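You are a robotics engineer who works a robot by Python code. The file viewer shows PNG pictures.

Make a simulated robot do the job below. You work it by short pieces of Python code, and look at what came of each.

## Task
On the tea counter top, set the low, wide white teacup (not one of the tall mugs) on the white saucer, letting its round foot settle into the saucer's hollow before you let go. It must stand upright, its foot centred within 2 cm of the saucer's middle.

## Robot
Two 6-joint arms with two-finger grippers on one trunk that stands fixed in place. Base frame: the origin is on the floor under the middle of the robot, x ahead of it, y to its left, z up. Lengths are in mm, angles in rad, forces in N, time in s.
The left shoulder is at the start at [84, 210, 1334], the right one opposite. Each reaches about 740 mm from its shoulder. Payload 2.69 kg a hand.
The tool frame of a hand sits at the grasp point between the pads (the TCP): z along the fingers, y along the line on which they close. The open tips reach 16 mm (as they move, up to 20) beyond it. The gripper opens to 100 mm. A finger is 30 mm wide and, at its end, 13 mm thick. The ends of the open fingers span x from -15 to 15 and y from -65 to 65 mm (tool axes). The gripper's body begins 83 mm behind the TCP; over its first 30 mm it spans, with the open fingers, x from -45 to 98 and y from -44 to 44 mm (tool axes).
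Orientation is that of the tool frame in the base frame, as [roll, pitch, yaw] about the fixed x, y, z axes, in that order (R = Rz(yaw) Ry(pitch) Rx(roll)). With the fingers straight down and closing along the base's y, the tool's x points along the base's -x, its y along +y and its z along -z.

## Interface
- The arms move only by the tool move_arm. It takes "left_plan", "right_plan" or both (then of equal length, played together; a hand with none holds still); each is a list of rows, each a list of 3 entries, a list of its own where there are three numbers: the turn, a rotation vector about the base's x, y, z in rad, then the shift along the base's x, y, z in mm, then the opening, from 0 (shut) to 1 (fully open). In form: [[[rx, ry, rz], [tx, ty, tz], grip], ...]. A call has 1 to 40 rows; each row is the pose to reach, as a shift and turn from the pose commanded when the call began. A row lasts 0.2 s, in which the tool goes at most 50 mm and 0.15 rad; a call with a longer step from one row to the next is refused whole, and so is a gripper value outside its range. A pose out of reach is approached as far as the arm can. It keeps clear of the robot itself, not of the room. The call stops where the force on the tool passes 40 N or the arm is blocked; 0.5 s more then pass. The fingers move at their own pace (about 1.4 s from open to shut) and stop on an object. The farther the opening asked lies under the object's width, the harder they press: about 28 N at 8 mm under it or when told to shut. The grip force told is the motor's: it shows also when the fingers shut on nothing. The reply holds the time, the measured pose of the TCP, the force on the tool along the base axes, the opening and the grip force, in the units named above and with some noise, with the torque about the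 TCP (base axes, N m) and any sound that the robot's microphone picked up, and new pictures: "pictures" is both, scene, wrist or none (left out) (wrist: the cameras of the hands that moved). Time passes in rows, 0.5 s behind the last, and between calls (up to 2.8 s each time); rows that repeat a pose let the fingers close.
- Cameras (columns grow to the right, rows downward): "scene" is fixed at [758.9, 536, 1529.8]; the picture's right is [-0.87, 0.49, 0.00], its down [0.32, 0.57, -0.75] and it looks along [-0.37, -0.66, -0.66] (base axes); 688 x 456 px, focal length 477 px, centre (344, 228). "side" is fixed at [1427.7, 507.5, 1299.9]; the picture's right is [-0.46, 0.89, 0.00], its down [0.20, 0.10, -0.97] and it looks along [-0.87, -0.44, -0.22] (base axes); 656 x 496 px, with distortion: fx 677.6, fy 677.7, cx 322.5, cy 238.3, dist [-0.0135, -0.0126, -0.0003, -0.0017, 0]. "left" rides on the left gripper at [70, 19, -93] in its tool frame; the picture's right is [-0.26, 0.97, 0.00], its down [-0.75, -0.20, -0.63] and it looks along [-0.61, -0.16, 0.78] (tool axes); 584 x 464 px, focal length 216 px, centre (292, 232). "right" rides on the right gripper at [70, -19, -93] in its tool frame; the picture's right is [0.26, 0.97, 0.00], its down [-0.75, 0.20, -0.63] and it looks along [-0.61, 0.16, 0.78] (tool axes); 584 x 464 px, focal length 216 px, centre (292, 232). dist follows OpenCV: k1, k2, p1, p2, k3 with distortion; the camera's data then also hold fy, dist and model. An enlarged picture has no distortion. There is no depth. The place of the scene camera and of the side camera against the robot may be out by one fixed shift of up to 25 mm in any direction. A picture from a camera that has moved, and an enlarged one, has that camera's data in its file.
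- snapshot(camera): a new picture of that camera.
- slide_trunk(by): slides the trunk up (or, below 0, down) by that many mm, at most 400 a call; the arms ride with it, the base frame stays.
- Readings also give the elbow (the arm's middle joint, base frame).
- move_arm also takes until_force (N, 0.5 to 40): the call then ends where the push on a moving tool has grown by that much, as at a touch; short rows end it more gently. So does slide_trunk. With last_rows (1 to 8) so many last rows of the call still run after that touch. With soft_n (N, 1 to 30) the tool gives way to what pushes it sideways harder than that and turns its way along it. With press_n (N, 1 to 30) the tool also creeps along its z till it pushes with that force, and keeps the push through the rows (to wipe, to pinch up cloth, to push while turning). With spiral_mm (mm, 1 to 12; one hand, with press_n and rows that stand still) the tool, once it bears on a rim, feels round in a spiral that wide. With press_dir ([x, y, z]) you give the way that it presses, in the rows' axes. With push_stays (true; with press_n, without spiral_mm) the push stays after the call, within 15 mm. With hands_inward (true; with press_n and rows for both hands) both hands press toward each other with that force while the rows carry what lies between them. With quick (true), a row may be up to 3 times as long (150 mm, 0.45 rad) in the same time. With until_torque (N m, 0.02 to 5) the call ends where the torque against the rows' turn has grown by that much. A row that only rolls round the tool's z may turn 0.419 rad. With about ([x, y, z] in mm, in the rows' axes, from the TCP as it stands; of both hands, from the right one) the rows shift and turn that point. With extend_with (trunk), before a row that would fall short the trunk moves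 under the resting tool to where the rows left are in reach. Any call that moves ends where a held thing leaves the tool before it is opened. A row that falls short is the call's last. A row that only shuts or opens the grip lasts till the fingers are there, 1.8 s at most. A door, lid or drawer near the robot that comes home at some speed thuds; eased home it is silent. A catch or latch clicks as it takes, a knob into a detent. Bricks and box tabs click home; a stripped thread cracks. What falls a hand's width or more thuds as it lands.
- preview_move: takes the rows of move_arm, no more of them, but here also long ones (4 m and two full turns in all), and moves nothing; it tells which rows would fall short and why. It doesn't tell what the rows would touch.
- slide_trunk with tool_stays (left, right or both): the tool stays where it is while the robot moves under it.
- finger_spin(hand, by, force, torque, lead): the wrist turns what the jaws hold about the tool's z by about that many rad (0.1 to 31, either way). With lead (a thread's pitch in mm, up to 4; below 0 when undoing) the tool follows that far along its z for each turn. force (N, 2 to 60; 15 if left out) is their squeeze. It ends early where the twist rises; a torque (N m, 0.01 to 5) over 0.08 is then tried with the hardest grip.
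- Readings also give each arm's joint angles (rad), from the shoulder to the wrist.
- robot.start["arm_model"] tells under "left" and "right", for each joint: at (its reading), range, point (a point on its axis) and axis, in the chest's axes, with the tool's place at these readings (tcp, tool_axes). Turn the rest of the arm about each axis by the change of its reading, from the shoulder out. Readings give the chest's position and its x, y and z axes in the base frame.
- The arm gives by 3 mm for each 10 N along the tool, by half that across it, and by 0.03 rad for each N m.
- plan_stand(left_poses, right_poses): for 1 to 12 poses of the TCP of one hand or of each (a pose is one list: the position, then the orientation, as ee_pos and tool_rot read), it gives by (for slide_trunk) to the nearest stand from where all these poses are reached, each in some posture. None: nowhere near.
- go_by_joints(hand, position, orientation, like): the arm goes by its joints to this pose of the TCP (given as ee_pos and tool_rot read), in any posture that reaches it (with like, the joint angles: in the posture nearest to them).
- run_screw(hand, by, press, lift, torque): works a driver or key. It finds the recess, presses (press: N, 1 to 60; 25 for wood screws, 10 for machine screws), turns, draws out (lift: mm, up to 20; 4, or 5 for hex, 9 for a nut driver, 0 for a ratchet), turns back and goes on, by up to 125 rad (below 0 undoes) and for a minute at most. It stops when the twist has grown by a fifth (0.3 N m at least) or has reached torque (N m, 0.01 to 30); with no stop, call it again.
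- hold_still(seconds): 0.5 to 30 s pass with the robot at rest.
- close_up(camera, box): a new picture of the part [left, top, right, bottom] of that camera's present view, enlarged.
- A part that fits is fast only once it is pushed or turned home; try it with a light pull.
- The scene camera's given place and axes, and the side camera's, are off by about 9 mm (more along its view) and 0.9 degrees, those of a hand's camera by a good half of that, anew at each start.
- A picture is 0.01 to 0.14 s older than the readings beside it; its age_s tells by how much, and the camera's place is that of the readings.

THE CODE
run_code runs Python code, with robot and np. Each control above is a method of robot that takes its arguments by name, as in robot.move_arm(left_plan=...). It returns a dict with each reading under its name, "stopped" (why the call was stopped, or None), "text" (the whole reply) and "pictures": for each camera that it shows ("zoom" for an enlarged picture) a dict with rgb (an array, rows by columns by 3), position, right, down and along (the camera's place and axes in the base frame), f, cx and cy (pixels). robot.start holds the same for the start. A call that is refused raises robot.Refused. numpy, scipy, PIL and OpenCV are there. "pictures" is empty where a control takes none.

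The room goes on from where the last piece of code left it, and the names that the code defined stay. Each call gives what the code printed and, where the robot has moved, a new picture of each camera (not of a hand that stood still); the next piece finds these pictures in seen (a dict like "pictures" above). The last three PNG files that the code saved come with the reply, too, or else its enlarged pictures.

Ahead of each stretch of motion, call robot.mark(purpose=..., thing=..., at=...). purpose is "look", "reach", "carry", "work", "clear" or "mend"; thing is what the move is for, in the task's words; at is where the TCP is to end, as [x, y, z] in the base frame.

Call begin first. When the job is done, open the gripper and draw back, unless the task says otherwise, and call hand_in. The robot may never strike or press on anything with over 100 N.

Request:
begin()

```text
The code runs in /workdir/runs/start0.
time: 0.0
left_ee_pos: [532.4, 382.3, 1039.8]
left_tool_rot: [-3.141, 0.0, 3.14]
left_wrist_force: [-0.2, 0.0, -0.1]
left_moment: [0.03, 0.0, -0.06]
left_width: 99.9
left_finger_force: 0.1
left_joint angles: [0.819, 0.726, 0.0, 0.855, -2.557, 1.789, 2.918]
left_elbow: [296.4, 369.8, 1216.4]
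right_ee_pos: [268.3, -338.4, 1040.7]
right_tool_rot: [-3.141, 0.001, 3.14]
right_wrist_force: [-0.8, -0.5, -0.4]
right_moment: [0.0, 0.0, -0.01]
right_width: 100.3
right_finger_force: 0.0
right_joint angles: [-0.082, 1.213, 0.0, 2.154, -1.913, 1.698, -2.618]
right_elbow: [81.1, -481.8, 1223.0]
trunk travel left (down, up): [-886.0, 54.0]
chest position: [0.4, 0.4, 1328.8]
chest axes: [[1.0, 0.0, -0.0001], [0.0, 1.0, 0.0], [0.0001, 0.0, 1.0]]
at 0 s; pictures: scene, right, left, side
```

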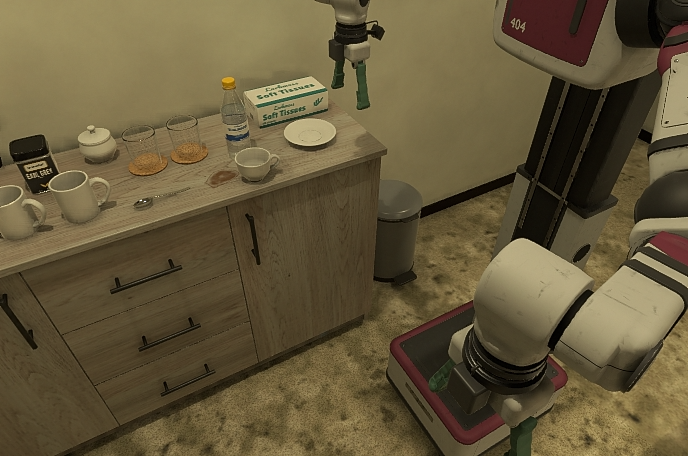

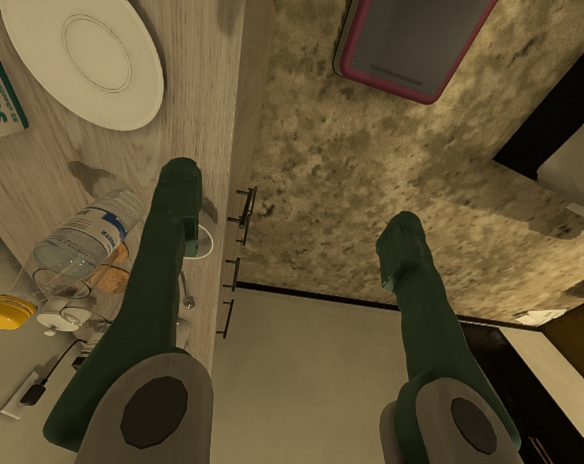

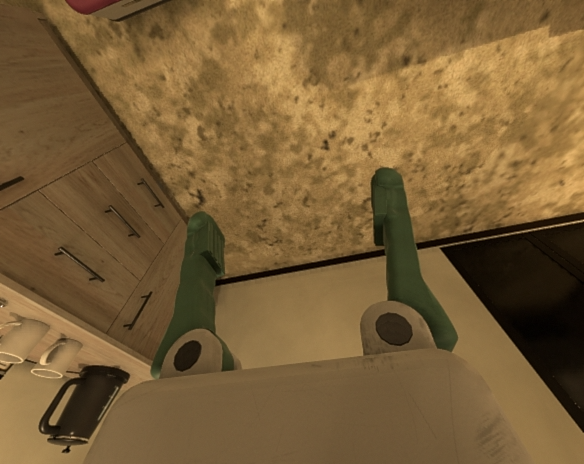

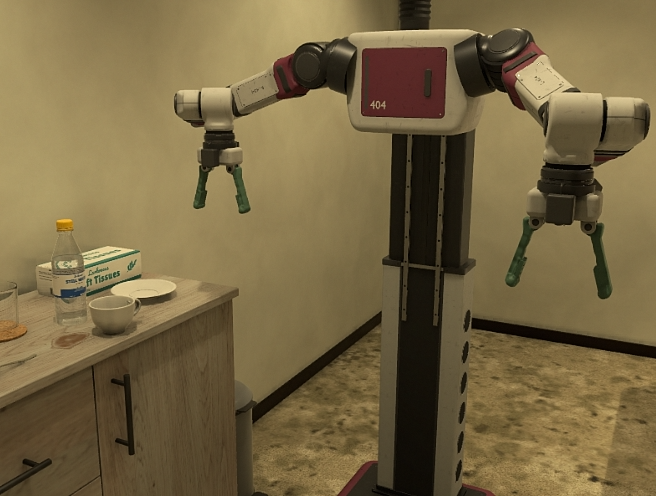

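```python
from PIL import Image
import cv2
print(robot.start.keys())
for k,v in robot.start['pictures'].items():
    print(k,{a:b for a,b in v.items() if a!='rgb'})
z1=robot.close_up(camera='scene',box=[220,105,350,195])['pictures']['zoom']
z2=robot.close_up(camera='side',box=[75,260,195,350])['pictures']['zoom']
z3=robot.close_up(camera='right',box=[0,0,300,300])['pictures']['zoom']
for z in (z1,z2,z3): print(z['rgb'].shape,{a:b for a,b in z.items() if a!='rgb'})
```

```text
dict_keys(['stopped', 'text', 'time', 'left_ee_pos', 'left_tool_rot', 'left_wrist_force', 'left_moment', 'left_width', 'left_finger_force', 'left_joint angles', 'left_elbow', 'right_ee_pos', 'right_tool_rot', 'right_wrist_force', 'right_moment', 'right_width', 'right_finger_force', 'right_joint angles', 'right_elbow', 'trunk travel left (down, up)', 'chest position', 'chest axes', 'pictures', 'arm_model'])
scene {'position': array([ 758.9,  536. , 1529.8]), 'right': array([-0.8719,  0.4898,  0.    ]), 'down': array([ 0.3222,  0.5736, -0.7531]), 'along': array([-0.3688, -0.6566, -0.6579]), 'f': 477.3, 'cx': 344.0, 'cy': 228.0, 'age_s': 0.024}
right {'position': array([ 198.7, -356.4, 1134.6]), 'right': array([-2.568e-01,  9.665e-01,  9.000e-04]), 'down': array([0.7511, 0.1989, 0.6294]), 'along': array([ 0.6082,  0.1623, -0.777 ]), 'f': 215.9, 'cx': 292.0, 'cy': 232.0, 'age_s': 0.041}
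left {'position': array([ 463.6,  402.1, 1133.4]), 'right': array([ 2.573e-01,  9.664e-01, -2.000e-04]), 'down': array([ 0.7503, -0.1997,  0.6302]), 'along': array([ 0.6089, -0.1623, -0.7764]), 'f': 215.9, 'cx': 292.0, 'cy': 232.0, 'age_s': 0.028}
side {'position': array([1427.7,  507.5, 1299.9]), 'right': array([-0.4557,  0.8901,  0.    ]), 'down': array([ 0.2   ,  0.1024, -0.9744]), 'along': array([-0.8674, -0.4441, -0.2247]), 'f': 677.6, 'cx': 322.5, 'cy': 238.3, 'fy': 677.7, 'dist': array([-0.0135, -0.0126, -0.0003, -0.0017,  0.    ]), 'model': 'radial', 'age_s': 0.045}
(456, 688, 3) {'position': array([ 758.9,  536. , 1529.8]), 'right': array([-0.8719,  0.4898,  0.    ]), 'down': array([ 0.3222,  0.5736, -0.7531]), 'along': array([-0.3688, -0.6566, -0.6579]), 'f': 2418.6, 'cx': 642.9, 'cy': 623.2, 'age_s': 0.024}
(502, 656, 3) {'position': array([1427.7,  507.5, 1299.9]), 'right': array([-0.4557,  0.8901,  0.    ]), 'down': array([ 0.2   ,  0.1024, -0.9744]), 'along': array([-0.8674, -0.4441, -0.2247]), 'f': 3696.9, 'cx': 1351.2, 'cy': -113.6, 'age_s': 0.045}
(464, 584, 3) {'position': array([ 198.7, -356.4, 1134.6]), 'right': array([-2.568e-01,  9.665e-01,  9.000e-04]), 'down': array([0.7511, 0.1989, 0.6294]), 'along': array([ 0.6082,  0.1623, -0.777 ]), 'f': 333.9, 'cx': 451.6, 'cy': 358.8, 'age_s': 0.041}
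at 0 s; pictures: 002_zoom.png, 003_zoom.png, 004_zoom.png
```

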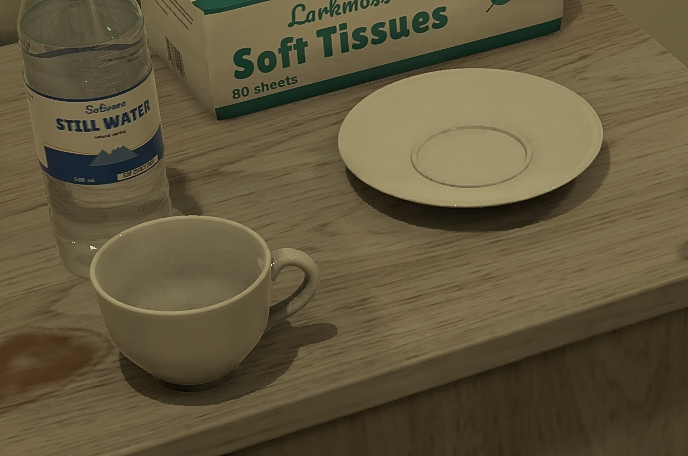

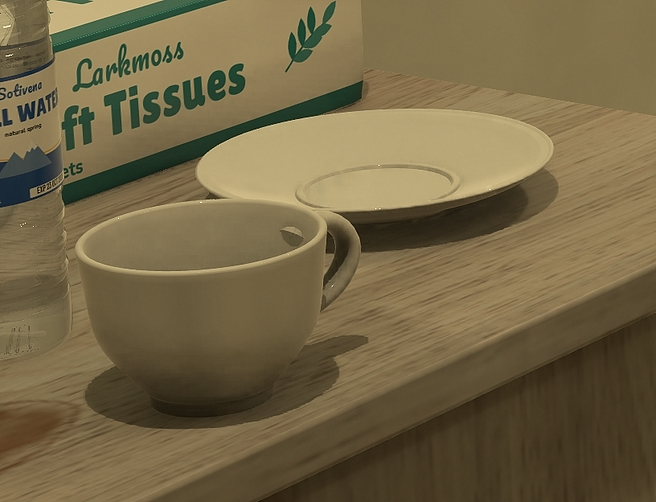

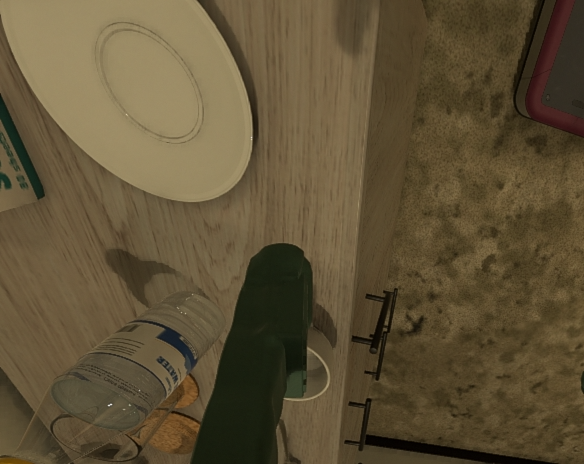

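```python
def ray(c,u,v):
    d=c['along']+c['right']*(u-c['cx'])/c['f']+c['down']*(v-c['cy'])/c['f']
    return c['position'],d/np.linalg.norm(d)
def proj(c,P):
    d=np.asarray(P,float)-c['position']
    z=d@c['along']
    return np.stack([c['cx']+c['f']*(d@c['right'])/z,c['cy']+c['f']*(d@c['down'])/z],-1)
def tri(*obs):
    A=np.zeros((3,3));b=np.zeros(3)
    for c,u,v in obs:
        p,d=ray(c,u,v);M=np.eye(3)-np.outer(d,d);A+=M;b+=M@p
    X=np.linalg.solve(A,b)
    return X,[round(float(np.linalg.norm(np.cross(X-ray(c,u,v)[0],ray(c,u,v)[1]))),1) for c,u,v in obs]
def onz(c,u,v,z):
    p,d=ray(c,u,v);return p+d*(z-p[2])/d[2]
print('saucer',tri((z1,471,156),(z2,378,187),(z3,150,82)))
print('saucer',tri((z1,471,156),(z2,378,187)))
print('saucer',tri((z1,471,156),(z3,150,82)))
print('saucer',tri((z2,378,187),(z3,150,82)))
print('cup rim',tri((z1,181,265),(z2,202,236)))
print('box corner',tri((z1,217,120),(z3,44,197)))
c1=robot.close_up(camera='scene',box=[228,140,294,184])['pictures']['zoom']
c2=robot.close_up(camera='side',box=[83,288,149,338])['pictures']['zoom']
c3=robot.close_up(camera='right',box=[0,0,180,143])['pictures']['zoom']
```

```text
saucer (array([ 250.47088383, -572.13367571,  815.63877349]), [5.9, 5.0, 1.8])
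saucer (array([ 241.96732556, -582.75709658,  810.0424263 ]), [4.5, 4.5])
saucer (array([ 251.15413183, -565.79656651,  825.15576318]), [1.0, 1.0])
saucer (array([ 251.83715025, -572.03014761,  811.77394542]), [1.7, 1.7])
cup rim (array([ 455.61840517, -472.93298934,  866.19357727]), [3.0, 3.0])
box corner (array([ 360.41407356, -679.21279318,  822.1629691 ]), [1.1, 1.1])
at 0 s; pictures: 005_zoom.png, 006_zoom.png, 007_zoom.png
```

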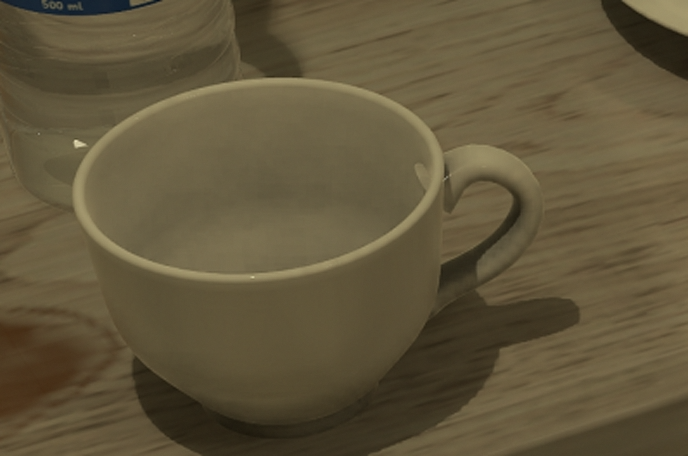

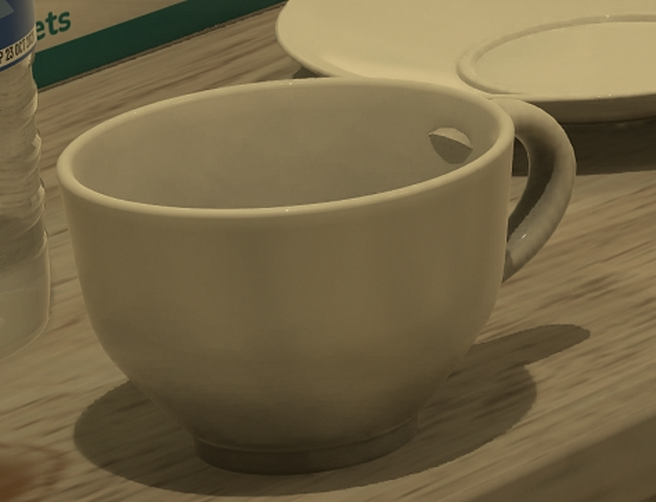

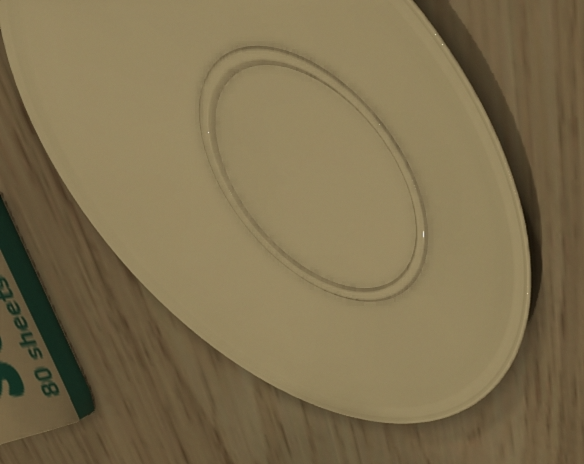

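```python
from scipy.optimize import least_squares
def circ(c,pts,z):
    P=np.array([onz(c,u,v,z)[:2] for u,v in pts])
    r=least_squares(lambda x:np.linalg.norm(P-x[:2],axis=1)-x[2],[*P.mean(0),40])
    return np.round(r.x,1),round(float(np.std(r.fun)),2)
r1=[(73,198),(85,158),(130,115),(200,87),(290,78),(370,92),(425,127),(444,170),(420,222),(350,266),(250,283),(160,273),(100,244)]
r2=[(56,168),(80,131),(150,101),(240,83),(330,78),(420,83),(490,102),(514,130),(480,172),(400,202),(290,219),(180,219),(90,200)]
for z in (860,870,880,890):
    print(z,circ(c1,r1,z),circ(c2,r2,z))
s3=[(199,110),(212,64),(255,45),(310,62),(370,110),(412,175),(426,235),(415,280),(370,302),(310,284),(250,232),(212,170)]
o3=[(0,40),(30,130),(90,222),(170,310),(260,378),(340,414),(405,423),(470,408),(515,355),(530,270),(515,180),(480,95),(420,0)]
s1=[(411,158),(430,137),(472,126),(515,134),(532,154),(515,177),(470,188),(428,179)]
o1=[(338,143),(360,103),(410,78),(480,68),(550,81),(592,107),(603,133),(585,172),(530,198),(460,208),(390,194),(350,170)]
s2=[(295,194),(320,175),(380,164),(440,168),(461,183),(440,200)]
o2=[(195,172),(230,139),(300,118),(400,108),(490,114),(540,131),(553,150),(520,182),(450,203),(370,212)]
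for z in (810,820,830,840):
    print(z,'well',circ(c3,s3,z),circ(z1,s1,z),circ(z2,s2,z))
    print(z+10,'   out',circ(c3,o3,z+10),circ(z1,o1,z+10),circ(z2,o2,z+10))
f1=robot.close_up(camera='scene',box=[290,35,410,115])['pictures']['zoom']
f2=robot.close_up(camera='side',box=[165,135,280,222])['pictures']['zoom']
f3=robot.close_up(camera='side',box=[480,190,640,311])['pictures']['zoom']
R=np.array(robot.start['right_ee_pos']);L=np.array(robot.start['left_ee_pos'])
for s in (-1,1):
    print(proj(f1,R+[0,s*57,-16]),proj(f2,R+[0,s*57,-16]),proj(f3,L+[0,s*57,-16]))
```

```text
860 (array([ 452.2, -488.4,   46.2]), 0.82) (array([ 447.3, -479.2,   46.7]), 1.37)
870 (array([ 456.8, -473.1,   45.5]), 0.81) (array([ 469.6, -456.8,   45.6]), 1.34)
880 (array([ 461.3, -457.8,   44.8]), 0.79) (array([ 491.9, -434.4,   44.5]), 1.31)
890 (array([ 465.9, -442.5,   44.1]), 0.78) (array([ 514.2, -412. ,   43.5]), 1.28)
810 well (array([ 256.8, -575.2,   35.5]), 0.13) (array([ 240.1, -590.1,   34.9]), 0.36) (array([ 249.8, -571.8,   35.3]), 0.29)
820    out (array([ 255.9, -577.9,   78.9]), 0.48) (array([ 237.1, -596.5,   78.1]), 1.16) (array([ 242.2, -579.9,   77.6]), 1.4)
820 well (array([ 255. , -568.5,   34.4]), 0.13) (array([ 247.3, -574.5,   34.4]), 0.36) (array([ 273.9, -549.8,   34.6]), 0.28)
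830    out (array([ 254.1, -570.9,   76.4]), 0.47) (array([ 244.5, -580.5,   77. ]), 1.15) (array([ 266.9, -557.3,   76. ]), 1.37)
830 well (array([ 253.3, -561.7,   33.3]), 0.13) (array([ 254.5, -558.8,   33.9]), 0.35) (array([ 297.9, -527.8,   33.9]), 0.28)
840    out (array([ 252.3, -563.8,   73.9]), 0.45) (array([ 251.8, -564.6,   75.9]), 1.13) (array([ 291.6, -534.6,   74.4]), 1.34)
840 well (array([ 251.5, -555. ,   32.2]), 0.12) (array([ 261.8, -543.2,   33.4]), 0.35) (array([ 322. , -505.7,   33.1]), 0.27)
850    out (array([ 250.4, -556.8,   71.3]), 0.44) (array([ 259.2, -548.6,   74.8]), 1.11) (array([ 316.3, -511.9,   72.8]), 1.32)
[240.98966311 345.53232927] [173.33114704 443.96894562] [ 94.61156997 413.86624616]
[380.78464369 461.19526604] [424.16561711 470.52163987] [458.23212916 463.18993469]
at 0 s; pictures: 008_zoom.png, 009_zoom.png, 010_zoom.png
```

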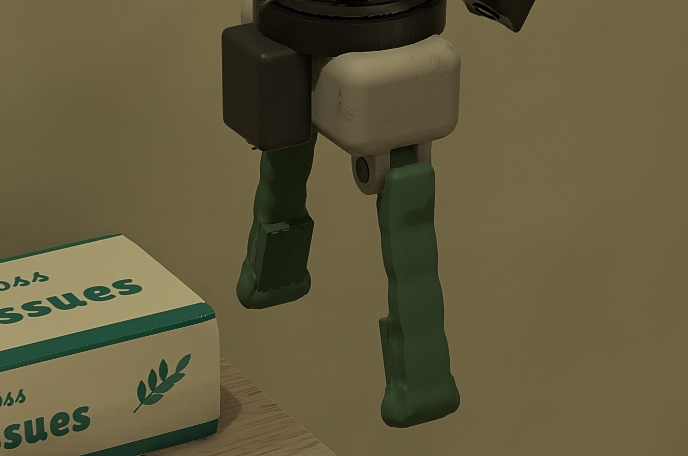

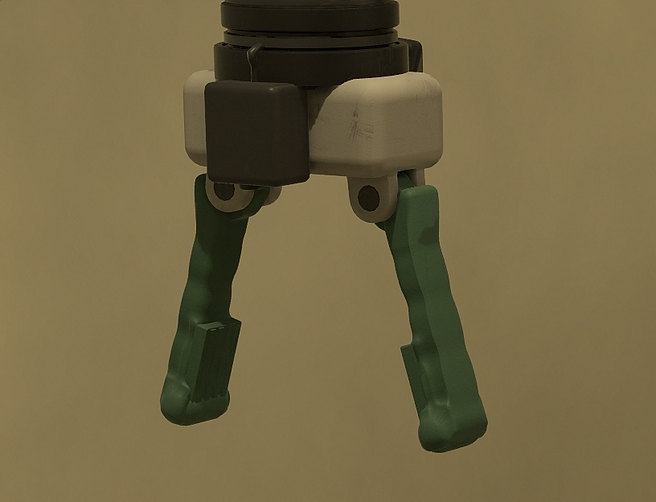

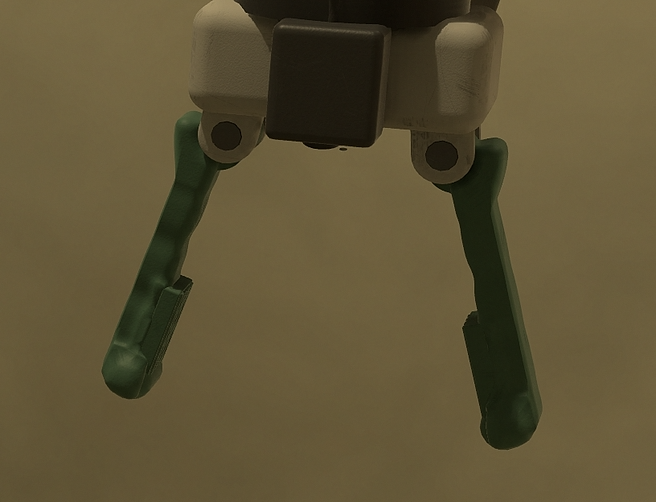

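```python
from scipy.spatial.transform import Rotation as Rot
def adj(c,p):
    Rm=Rot.from_rotvec(p[3:6]).as_matrix();d=dict(c)
    d['position']=c['position']+p[:3]
    for k in('right','down','along'): d[k]=Rm@c[k]
    return d
def cres(c,pts,C,r):
    th=np.linspace(0,2*np.pi,721)
    q=proj(c,np.stack([C[0]+r*np.cos(th),C[1]+r*np.sin(th),0*th+C[2]],1))
    out=[]
    for p in np.array(pts,float):
        i=np.argmin(((q[:-1]+q[1:])/2-p).__pow__(2).sum(1));t=q[i+1]-q[i];t/=np.linalg.norm(t)
        e=p-q[i];out.append(t[0]*e[1]-t[1]*e[0])
    return np.array(out)/c['f']
def F(x):
    sh=x[:3];ps=x[3:9].copy();pd=x[9:15].copy();pw=x[15:21]
    pri=[sh/14,ps[:3]/6,ps[3:]/.01,pd[:3]/6,pd[3:]/.01,pw[:3]/3,pw[3:]/.006]
    ps[:3]+=sh;pd[:3]+=sh
    cup=x[21:25];w=x[25:29];o=x[29:31]
    r=[cres(adj(c1,ps),r1,cup[:3],cup[3])/.001,cres(adj(c2,pd),r2,cup[:3],cup[3])/.001,
       cres(adj(z3,pw),[(310,348),(324,362),(330,380),(323,394),(305,400),(290,399)],cup[:3],cup[3])/.004,
       cres(adj(c3,pw),s3,w[:3],w[3])/.002,cres(adj(z1,ps),s1,w[:3],w[3])/.001,cres(adj(z2,pd),s2,w[:3],w[3])/.001,
       cres(adj(c3,pw),o3,[*w[:2],o[0]],o[1])/.003,cres(adj(z1,ps),o1,[*w[:2],o[0]],o[1])/.001,cres(adj(z2,pd),o2,[*w[:2],o[0]],o[1])/.001]
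    for c,p,T,ob in((f1,ps,R,[(274,296),(421,413)]),(f2,pd,R,[(195,410),(453,435)]),(f3,pd,L,[(132,380),(510,428)])):
        for s,uv in zip((-1,1),ob):
            r.append((proj(adj(c,p),T+[0,s*58,-10])-uv)/c['f']/.002)
    r.append((proj(adj(z1,ps),x[31:34])-[217,120])/z1['f']/.001)
    r.append((proj(adj(c3,pw),x[31:34])-[95,413])/c3['f']/.003)
    return np.concatenate(pri+r)
x0=np.r_[np.zeros(21),475,-465,861,45.5,258,-580,802,35,815,78,370,-700,795]
S=least_squares(F,x0,x_scale=np.r_[[1]*6,[.001]*3,[1]*3,[.001]*3,[1]*3,[.001]*3,[1]*13])
x=S.x;np.set_printoptions(suppress=True,precision=3)
print(S.cost,x[:21],'\ncup',x[21:25],'well',x[25:29],'outer',x[29:31],'box',x[31:])
print(np.sqrt(np.diag(np.linalg.inv(S.jac.T@S.jac)))[21:])
ps=x[3:9].copy();ps[:3]+=x[:3];pd=x[9:15].copy();pd[:3]+=x[:3];pw=x[15:21]
print('handle',tri((adj(c1,ps),543,200),(adj(c2,pd),577,172)))
P0=robot.start['pictures']
print('bottle cap',tri((adj(P0['scene'],ps),228,80),(adj(P0['side'],pd),65,221)))
for z in (790,795,800,805):
    print(z,'foot',circ(adj(c2,pd),[(197,456),(230,470),(290,475),(350,467),(400,451),(417,433)],z),circ(adj(c1,ps),[(222,426),(270,437),(320,432),(358,412)],z))
```

```text
21.91455065998265 [  8.981 -11.436  -7.951   6.097   1.421   1.303   0.007  -0.001  -0.003
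  -4.448  -3.522  -2.764   0.001   0.005  -0.003   4.416  -2.757  -5.381
   0.008  -0.004   0.003] 
cup [ 472.899 -464.506  864.11    44.535] well [ 261.902 -571.425  808.835   34.75 ] outer [822.067  76.024] box [ 371.085 -686.773  804.757]
[2.242 2.803 2.059 0.415 2.44  3.022 2.299 0.283 2.23  0.557 2.763 4.041
 3.148]
handle (array([ 405.422, -451.91 ,  841.931]), [1.3, 1.3])
bottle cap (array([ 471.481, -578.781, 1019.826]), [1.0, 1.0])
790 foot (array([ 448. , -489. ,   22.5]), 0.34) (array([ 467.8, -482.6,   22.4]), 0.19)
795 foot (array([ 457.9, -479.2,   22.3]), 0.33) (array([ 469.9, -475.7,   22.3]), 0.19)
800 foot (array([ 467.8, -469.4,   22. ]), 0.33) (array([ 472. , -468.8,   22.1]), 0.19)
805 foot (array([ 477.6, -459.5,   21.8]), 0.33) (array([ 474.1, -462. ,   22. ]), 0.19)
at 0 s; pictures: none, as the robot has not moved
```

```python
def rows(d,rv=(0,0,0),g0=1,g1=None,n=None,vmax=40):
    d=np.array(d,float);rv=np.array(rv,float)
    if g1 is None:g1=g0
    if n is None:n=int(max(2,np.ceil(1.5*max(np.linalg.norm(d)/vmax,np.linalg.norm(rv)/.12))))
    out=[]
    for i in range(1,n+1):
        t=i/n;s=3*t*t-2*t**3
        out.append([list(rv*s),list(d*s),g0+(g1-g0)*t])
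    return out
tgt=np.array([473,-463,915.])
pl=rows(tgt-R,(0,0,-0.2))
print(robot.preview_move(right_plan=pl+[[[0,0,-.2],list(np.array([473,-464,855])-R),1],[[0,0,-.2],list(np.array([262,-571,860])-R),1]])['text'])
robot.mark(purpose='reach',thing='white teacup',at=[473,-464,858])
r=robot.move_arm(right_plan=pl)
print(r['text'])
```

```text
right hand would fall short: row 6, 7, 8, 9, 10, 11, 12, 13 (row 6: joint 6 at its end (1 is at the shoulder); short by 14.0 mm and 0.0 rad; another posture of the arm reaches the last pose; with extend_with the robot looks for a place from which the rows are in reach)
time: 1.7
left_ee_pos: [532.6, 382.5, 1039.6]
left_tool_rot: [-3.141, 0.0, 3.14]
left_wrist_force: [-0.6, 0.2, -0.5]
left_moment: [0.01, -0.01, -0.01]
left_width: 99.9
left_finger_force: 0.1
left_joint angles: [0.819, 0.726, 0.0, 0.853, -2.557, 1.789, 2.916]
left_elbow: [296.4, 369.8, 1216.4]
right_ee_pos: [373.5, -400.9, 977.6]
right_tool_rot: [-3.141, -0.006, 3.038]
right_wrist_force: [0.4, 1.1, -0.3]
right_moment: [-0.04, 0.02, -0.02]
right_width: 100.3
right_finger_force: 0.0
right_joint angles: [0.175, 0.935, 0.0, 1.539, -2.208, 1.723, -3.012]
right_elbow: [140.6, -441.2, 1164.8]
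right hand out of reach, approached as far as the arm can: row 6 (row 6: joint 6 at its end (1 is at the shoulder); short by 18.0 mm and 0.017 rad)
right joints allow a turn about the tool's z of: [5.934, 0.0]
trunk travel left (down, up): [-886.0, 54.0]
chest position: [0.4, 0.5, 1328.8]
chest axes: [[1.0, 0.0001, -0.0002], [-0.0001, 1.0, -0.0001], [0.0002, 0.0001, 1.0]]
at 2 s; pictures: scene, right, side
```

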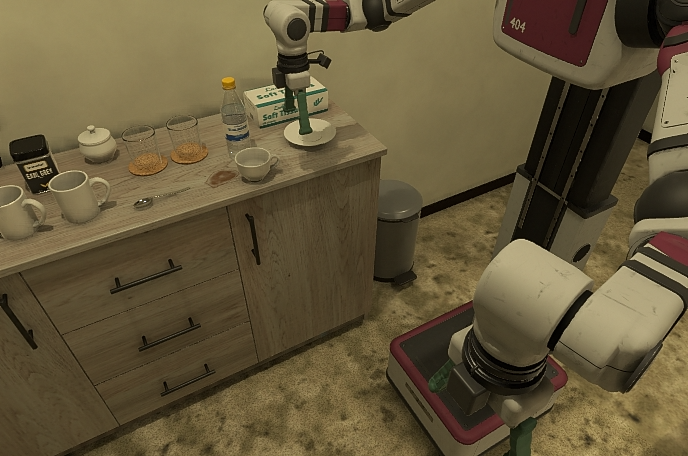

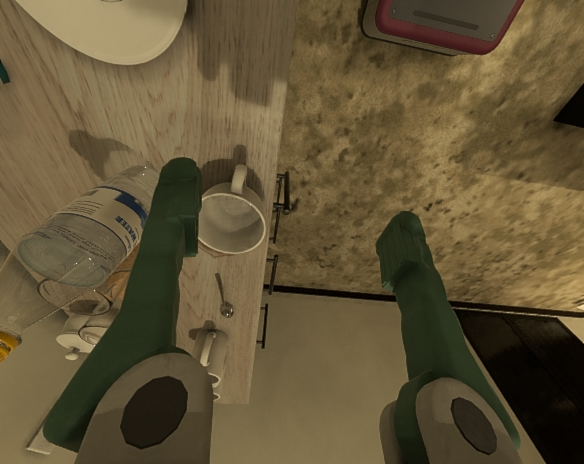

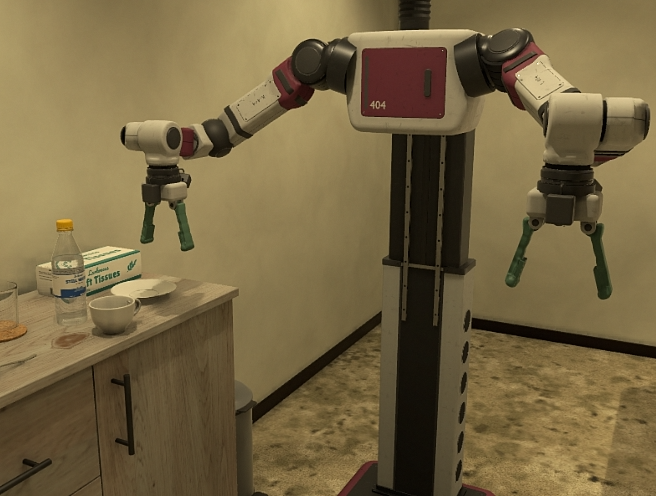

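```python
w1=robot.close_up(camera='right',box=[165,155,297,260])['pictures']['zoom']
w1full=seen['right']
cur=np.array(r['right_ee_pos']);yaw0=r['right_tool_rot'][2]-np.pi
print(robot.start['arm_model']['right'])
for yw in (0.1,0.2,0.3,0.4,0.5,0.6):
    rv=[0,0,yw-yaw0]
    pl=[[rv,list(np.array(p)-cur),1] for p in ([473,-464,915],[473,-464,850],[473,-464,910],[262,-571,910],[262,-571,855])]
    print(yw,robot.preview_move(right_plan=pl)['text'])
```

```text
{'at': [-0.08168, 1.213, 0.0, 2.15443, -1.91358, 1.69803, -2.61834], 'range': [[-1.15192, 2.96706], [-0.40143, 2.56563], [0.0, 0.0], [0.03491, 2.51327], [-2.86234, 2.86234], [-2.00713, 2.00713], [-3.00197, 3.00197]], 'point': [[69.8, -148.0, 0.1], [68.3, -212.2, 0.1], [64.0, -293.0, -29.9], [81.4, -482.1, -102.2], [160.1, -466.7, -101.8], [269.1, -338.1, -81.5], [269.1, -338.1, -136.5]], 'axis': [[0.0, -0.9553, 0.2955], [-0.9967, 0.0241, 0.0778], [0.0, 0.0, 0.0], [0.0644, -0.3509, 0.9342], [0.8592, 0.4957, 0.127], [-0.4998, 0.8662, 0.0], [0.0001, 0.0001, -1.0]], 'slides': [False, False, False, False, False, False, False], 'tcp': [269.2, -338.0, -286.5], 'tool_axes': [[-1.0, -0.0001, -0.0001], [-0.0001, 1.0, 0.0001], [0.0001, 0.0001, -1.0]]}
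0.1 right hand would fall short: row 1, 2, 3, 4, 5 (row 1: joint 6 at its end (1 is at the shoulder); short by 132.0 mm and 0.209 rad; another posture of the arm reaches the last pose; with extend_with the robot looks for a place from which the rows are in reach)
0.2 right hand would fall short: row 1, 2, 3, 4, 5 (row 1: joint 6 at its end (1 is at the shoulder); short by 132.0 mm and 0.314 rad; another posture of the arm reaches the last pose; with extend_with the robot looks for a place from which the rows are in reach)
0.3 right hand would fall short: row 1, 2, 3, 4, 5 (row 1: joint 6 at its end (1 is at the shoulder); short by 133.0 mm and 0.401 rad; another posture of the arm reaches the last pose; with extend_with the robot looks for a place from which the rows are in reach)
0.4 right hand would fall short: row 1, 2, 3, 4, 5 (row 1: joint 6 at its end (1 is at the shoulder); short by 133.0 mm and 0.506 rad; another posture of the arm reaches the last pose; with extend_with the robot looks for a place from which the rows are in reach)
0.5 right hand would fall short: row 1, 2, 3, 4, 5 (row 1: joint 6 at its end (1 is at the shoulder); short by 133.0 mm and 0.611 rad; another posture of the arm reaches the last pose; with extend_with the robot looks for a place from which the rows are in reach)
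0.6 right hand would fall short: row 1, 2, 3, 4, 5 (row 1: joint 6 at its end (1 is at the shoulder); short by 133.0 mm and 0.698 rad; another posture of the arm reaches the last pose; with extend_with the robot looks for a place from which the rows are in reach)
at 2 s; pictures: scene, side, 014_zoom.png
```

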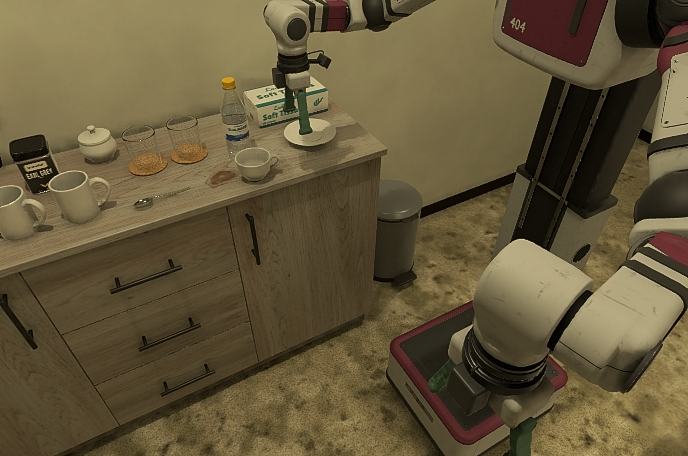

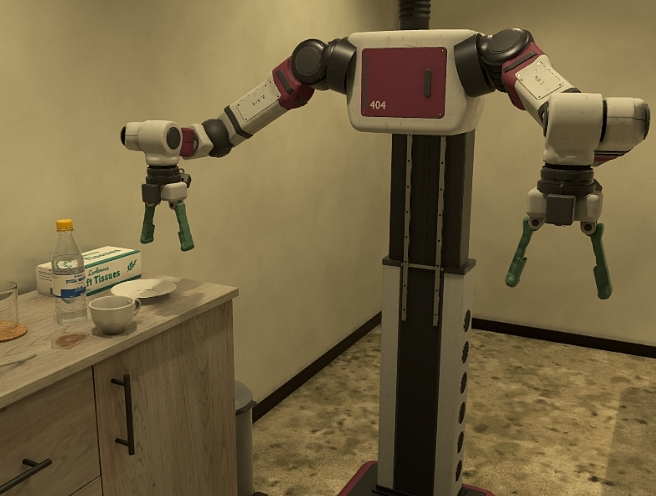

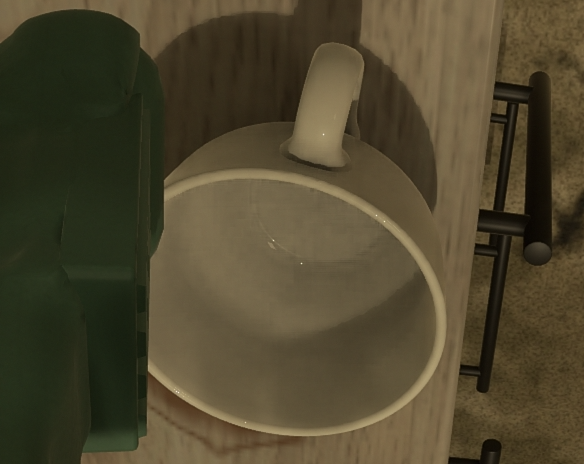

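```python
M=robot.start['arm_model']['right']
def fk(q,chest):
    T=np.eye(4);pts=[]
    for i in range(7):
        a=np.array(M['axis'][i]);p=np.array(M['point'][i])
        pts.append((T@np.r_[p,1])[:3]+chest)
        Rm=Rot.from_rotvec(a*(q[i]-M['at'][i])).as_matrix()
        A=np.eye(4);A[:3,:3]=Rm;A[:3,3]=p-Rm@p;T=T@A
    return (T@np.r_[M['tcp'],1])[:3]+chest,T[:3,:3]@np.array(M['tool_axes']).T,pts
def ik(P,yw,q0,chest):
    Rt=Rot.from_euler('z',yw).as_matrix()@np.diag([-1,1,-1.])
    def f(q):
        p,Rm,_=fk(q,chest);return np.r_[p-P,300*Rot.from_matrix(Rm@Rt.T).as_rotvec(),q[2]]
    s=least_squares(f,q0);return s.x,round(s.cost,2)
ch=np.array(r['chest position']);q0=np.array(r['right_joint angles'])
for dz in (0,-100):
  for P in ([473,-464,915],[473,-464,855],[262,-571,910],[262,-571,858]):
    print(dz,P,ik(np.array(P),-.5,q0,ch+[0,0,dz]))
for yw in (-.4,-.5,-.6,-.7,-.8):
    rv=[0,0,yw-yaw0]
    pl=[[rv,list(np.array(p)-cur),1] for p in ([473,-464,915],[473,-464,850],[473,-464,910],[262,-571,910],[262,-571,855])]
    print(yw,robot.preview_move(right_plan=pl)['text'])
rw1=[(166,184),(200,173),(250,168),(300,174),(350,192),(400,227),(432,270),(447,322),(437,370),(400,410),(350,431),(300,436),(240,426),(190,404),(152,374)]
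for z in (858,864,870):print(z,circ(w1,rw1,z),circ(adj(w1,pw),rw1,z))
```

```text
0 [473, -464, 915] (array([ 0.63 ,  0.766,  0.   ,  0.526, -2.469,  1.371, -3.14 ]), np.float64(0.0))
0 [473, -464, 855] (array([ 0.758,  0.689, -0.   ,  0.058, -2.476,  1.038, -3.323]), np.float64(66.98))
0 [262, -571, 910] (array([-0.151,  1.131,  0.   ,  0.99 , -1.864,  1.214, -3.246]), np.float64(0.0))
0 [262, -571, 858] (array([-0.048,  0.996, -0.   ,  0.772, -1.962,  1.137, -3.381]), np.float64(0.0))
-100 [473, -464, 915] (array([ 0.605,  0.907, -0.   ,  0.897, -2.371,  1.698, -2.985]), np.float64(0.0))
-100 [473, -464, 855] (array([ 0.594,  0.823, -0.   ,  0.726, -2.431,  1.524, -3.06 ]), np.float64(0.0))
-100 [262, -571, 910] (array([-0.343,  1.451,  0.   ,  1.23 , -1.554,  1.23 , -3.107]), np.float64(0.0))
-100 [262, -571, 858] (array([-0.235,  1.272, -0.   ,  1.128, -1.738,  1.245, -3.161]), np.float64(0.0))
-0.4 right hand would fall short: row 1, 2, 3, 4, 5 (row 1: joint 6 at its end (1 is at the shoulder); short by 124.0 mm and 0.262 rad; another posture of the arm reaches the last pose; with extend_with the robot looks for a place from which the rows are in reach)
-0.5 right hand would fall short: row 1, 2, 3, 4, 5 (row 1: joint 6 at its end (1 is at the shoulder); short by 91.0 mm and 0.262 rad; another posture of the arm reaches the last pose; with extend_with the robot looks for a place from which the rows are in reach)
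-0.6 right hand would fall short: row 2, 3, 4, 5 (row 2: joint 6 at its end (1 is at the shoulder); short by 67.0 mm and 0.0 rad; another posture of the arm reaches the last pose; with extend_with the robot looks for a place from which the rows are in reach)
-0.7 right hand would fall short: row 2, 5 (row 2: joint 6 at its end (1 is at the shoulder); short by 33.0 mm and 0.0 rad; another posture of the arm reaches the last pose; with extend_with the robot looks for a place from which the rows are in reach)
-0.8 right hand would fall short: row 2, 5 (row 2: joint 3, 6 at its end (1 is at the shoulder); short by 22.0 mm and 0.017 rad; another posture of the arm reaches the last pose; with extend_with the robot looks for a place from which the rows are in reach)
858 (array([ 475.5, -465.5,   47.2]), 0.18) (array([ 476.8, -464.8,   46.1]), 0.16)
864 (array([ 470.6, -464. ,   45.8]), 0.18) (array([ 471.9, -463.4,   44.8]), 0.16)
870 (array([ 465.7, -462.5,   44.5]), 0.17) (array([ 467. , -461.9,   43.5]), 0.16)
at 2 s; pictures: scene, side
```

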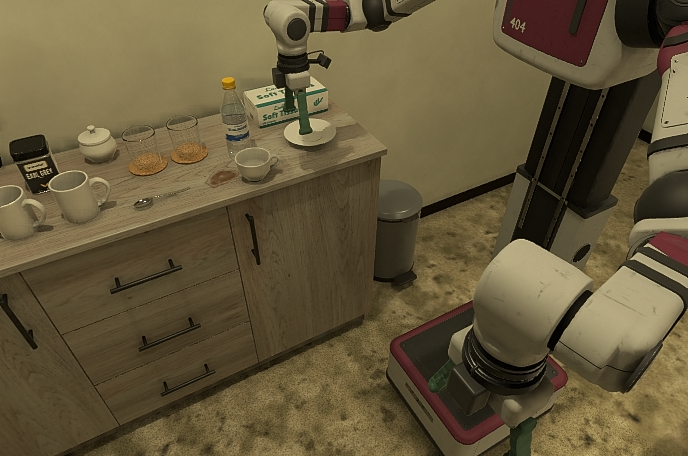

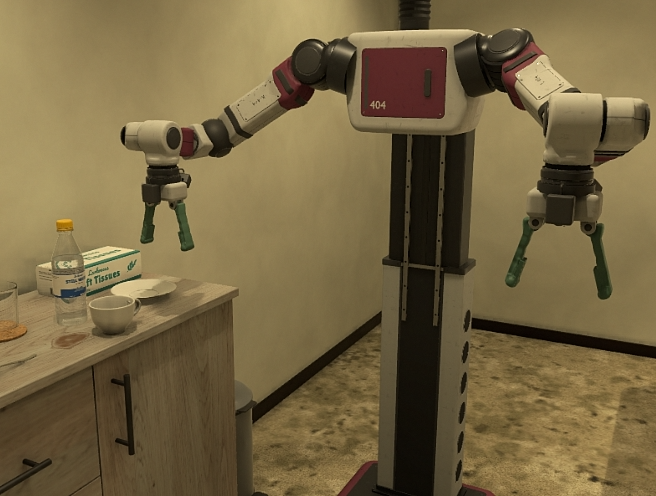

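```python
pl=rows(np.array([472,-464,985.])-cur,(0,0,-0.7-yaw0))
pv=robot.preview_move(right_plan=pl)['text'];print(pv)
print(ik(np.array([472,-464,853]),-.7,q0,ch+[0,0,-85]),ik(np.array([262,-571,856]),-.85,q0,ch+[0,0,-85]))
if 'fall short' not in pv:
    robot.mark(purpose='reach',thing='white teacup',at=[472,-464,858])
    r=robot.move_arm(right_plan=pl,pictures='wrist')
    print(r['text']);w2full=r['pictures']['right'];r_w2=r
    w2=robot.close_up(camera='right',box=[220,90,380,217])['pictures']['zoom']
```

```text
every row is in reach
(array([ 0.598,  0.8  ,  0.   ,  0.663, -2.445,  1.467, -2.886]), np.float64(0.0)) (array([-0.205,  1.22 , -0.   ,  1.084, -1.787,  1.238, -2.837]), np.float64(0.0))
time: 3.8
left_ee_pos: [532.5, 382.3, 1039.7]
left_tool_rot: [-3.141, 0.0, 3.14]
left_wrist_force: [0.1, 0.4, 0.3]
left_moment: [0.0, 0.02, 0.01]
left_width: 99.9
left_finger_force: 0.1
left_joint angles: [0.819, 0.726, 0.0, 0.853, -2.557, 1.789, 2.916]
left_elbow: [296.4, 369.8, 1216.4]
right_ee_pos: [471.1, -462.6, 986.0]
right_tool_rot: [-3.141, -0.001, 2.44]
right_wrist_force: [0.3, 0.5, 0.4]
right_moment: [0.02, -0.01, -0.03]
right_width: 100.3
right_finger_force: 0.2
right_joint angles: [0.583, 0.867, 0.0, 0.853, -2.396, 1.628, -2.801]
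right_elbow: [237.2, -415.0, 1196.5]
right joints allow a turn about the tool's z of: [5.76, -0.175]
trunk travel left (down, up): [-886.0, 54.0]
chest position: [0.4, 0.4, 1328.8]
chest axes: [[1.0, 0.0, -0.0001], [0.0, 1.0, 0.0], [0.0001, 0.0, 1.0]]
at 4 s; pictures: scene, right, side, 030_zoom.png
```

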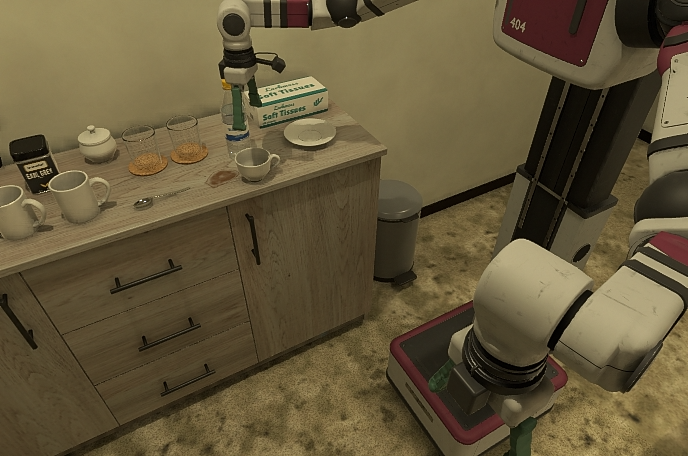

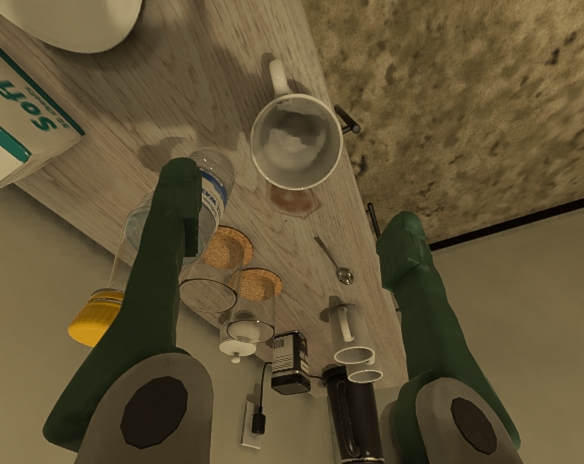

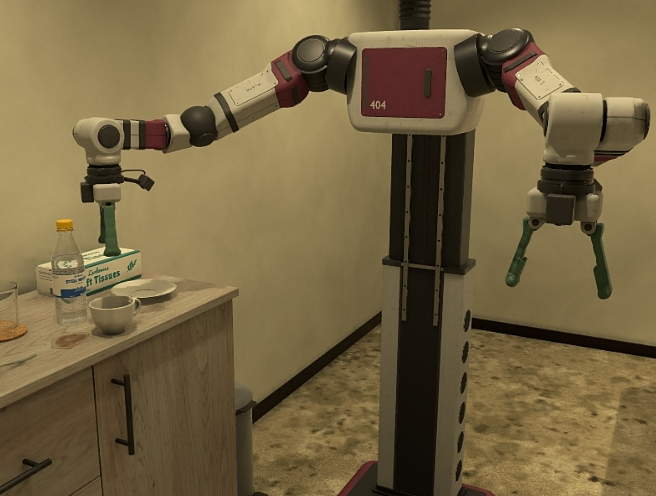

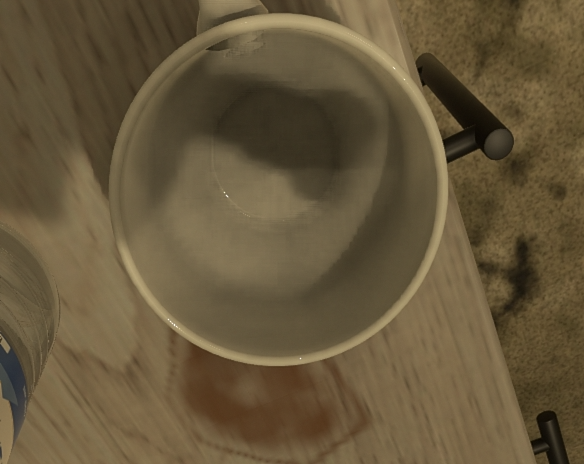

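```python
rw2=[(109,195),(122,128),(160,66),(220,24),(283,13),(350,29),(405,72),(438,130),(448,190),(435,258),(395,318),(340,355),(280,366),(215,354),(155,312),(120,255)]
for z in (858,864,870):print(z,circ(w2,rw2,z))
r=robot.slide_trunk(by=-85);print(r['text']);r_w3=r
w3=robot.close_up(camera='right',box=[190,95,400,262])['pictures']['zoom']
g1=robot.close_up(camera='scene',box=[195,105,315,185])['pictures']['zoom']
g2=robot.close_up(camera='side',box=[45,235,185,341])['pictures']['zoom']
```

```text
858 (array([ 471.1, -459.3,   46.6]), 0.27)
864 (array([ 469.3, -458.6,   45.3]), 0.26)
870 (array([ 467.5, -457.9,   44.1]), 0.25)
time: 5.4
left_ee_pos: [533.1, 383.5, 956.6]
left_tool_rot: [-3.141, 0.0, 3.14]
left_wrist_force: [0.2, -0.5, -0.3]
left_moment: [-0.02, -0.02, 0.0]
left_width: 99.9
left_finger_force: 0.2
left_joint angles: [0.822, 0.726, 0.0, 0.85, -2.557, 1.787, 2.915]
left_elbow: [293.4, 373.2, 1132.4]
right_ee_pos: [470.8, -462.7, 901.0]
right_tool_rot: [-3.138, 0.004, 2.443]
right_wrist_force: [-0.2, 0.3, -0.6]
right_moment: [-0.03, -0.02, -0.01]
right_width: 100.3
right_finger_force: 0.1
right_joint angles: [0.579, 0.869, 0.0, 0.855, -2.396, 1.627, -2.801]
right_elbow: [239.4, -412.7, 1115.4]
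trunk travel left (down, up): [-801.0, 139.0]
chest position: [-0.3, 0.1, 1243.3]
chest axes: [[1.0, 0.0, 0.0002], [0.0, 1.0, 0.0], [-0.0002, 0.0, 1.0]]
at 5 s; pictures: scene, right, left, side, 033_zoom.png, 034_zoom.png, 035_zoom.png
```

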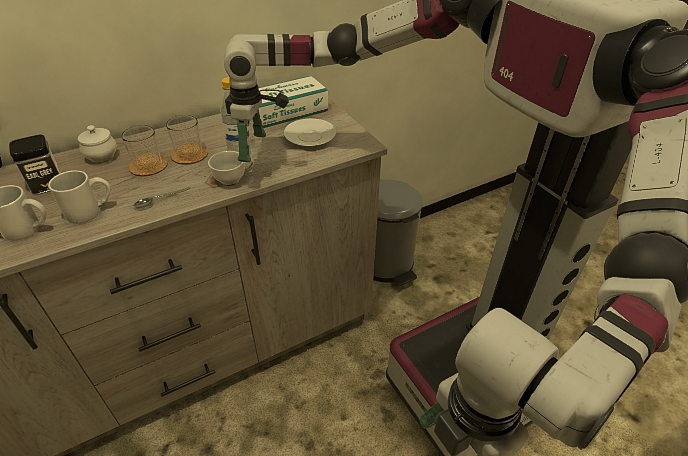

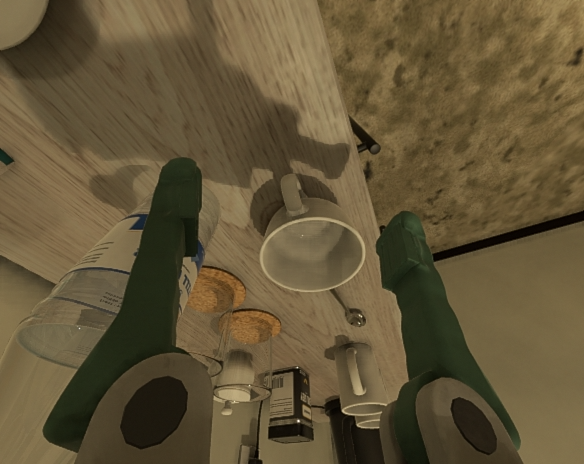

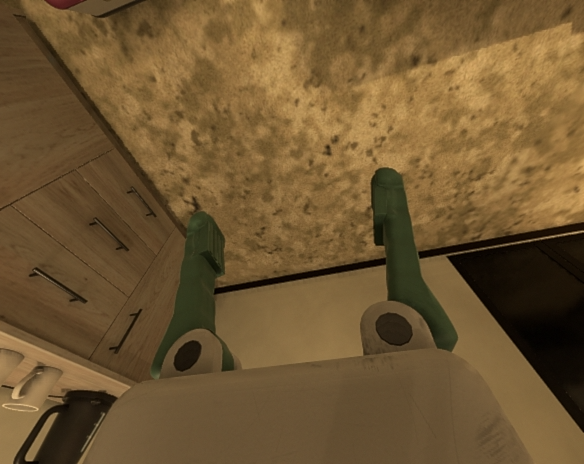

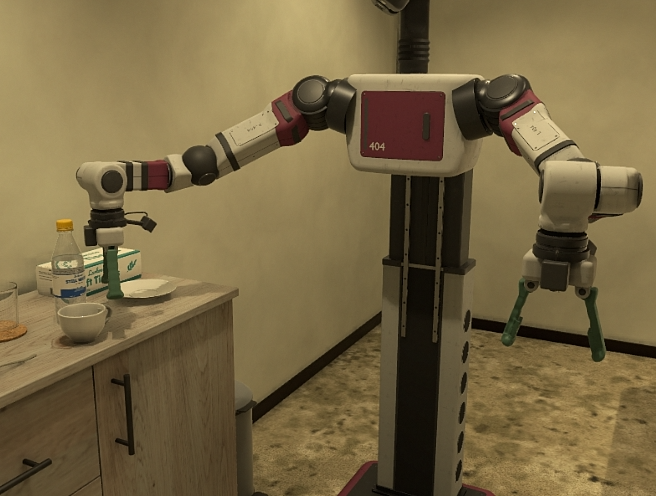

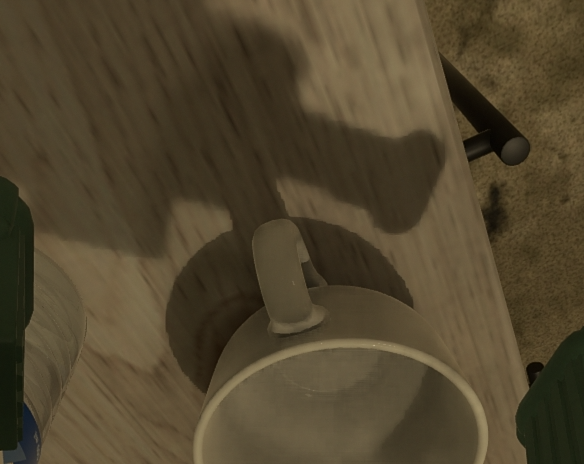

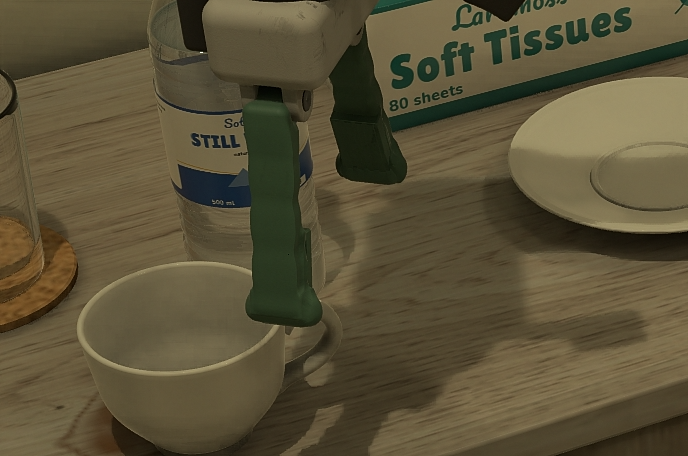

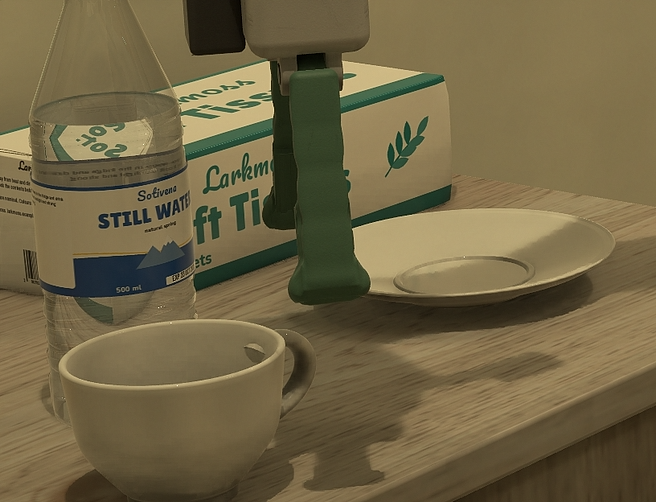

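```python
w3full=seen['right']
w3=robot.close_up(camera='right',box=[230,165,400,300])['pictures']['zoom']
g3=robot.close_up(camera='scene',box=[198,145,264,189])['pictures']['zoom']
g4=robot.close_up(camera='side',box=[50,297,116,347])['pictures']['zoom']
```

```text
at 5 s; pictures: 037_zoom.png, 038_zoom.png, 039_zoom.png
```

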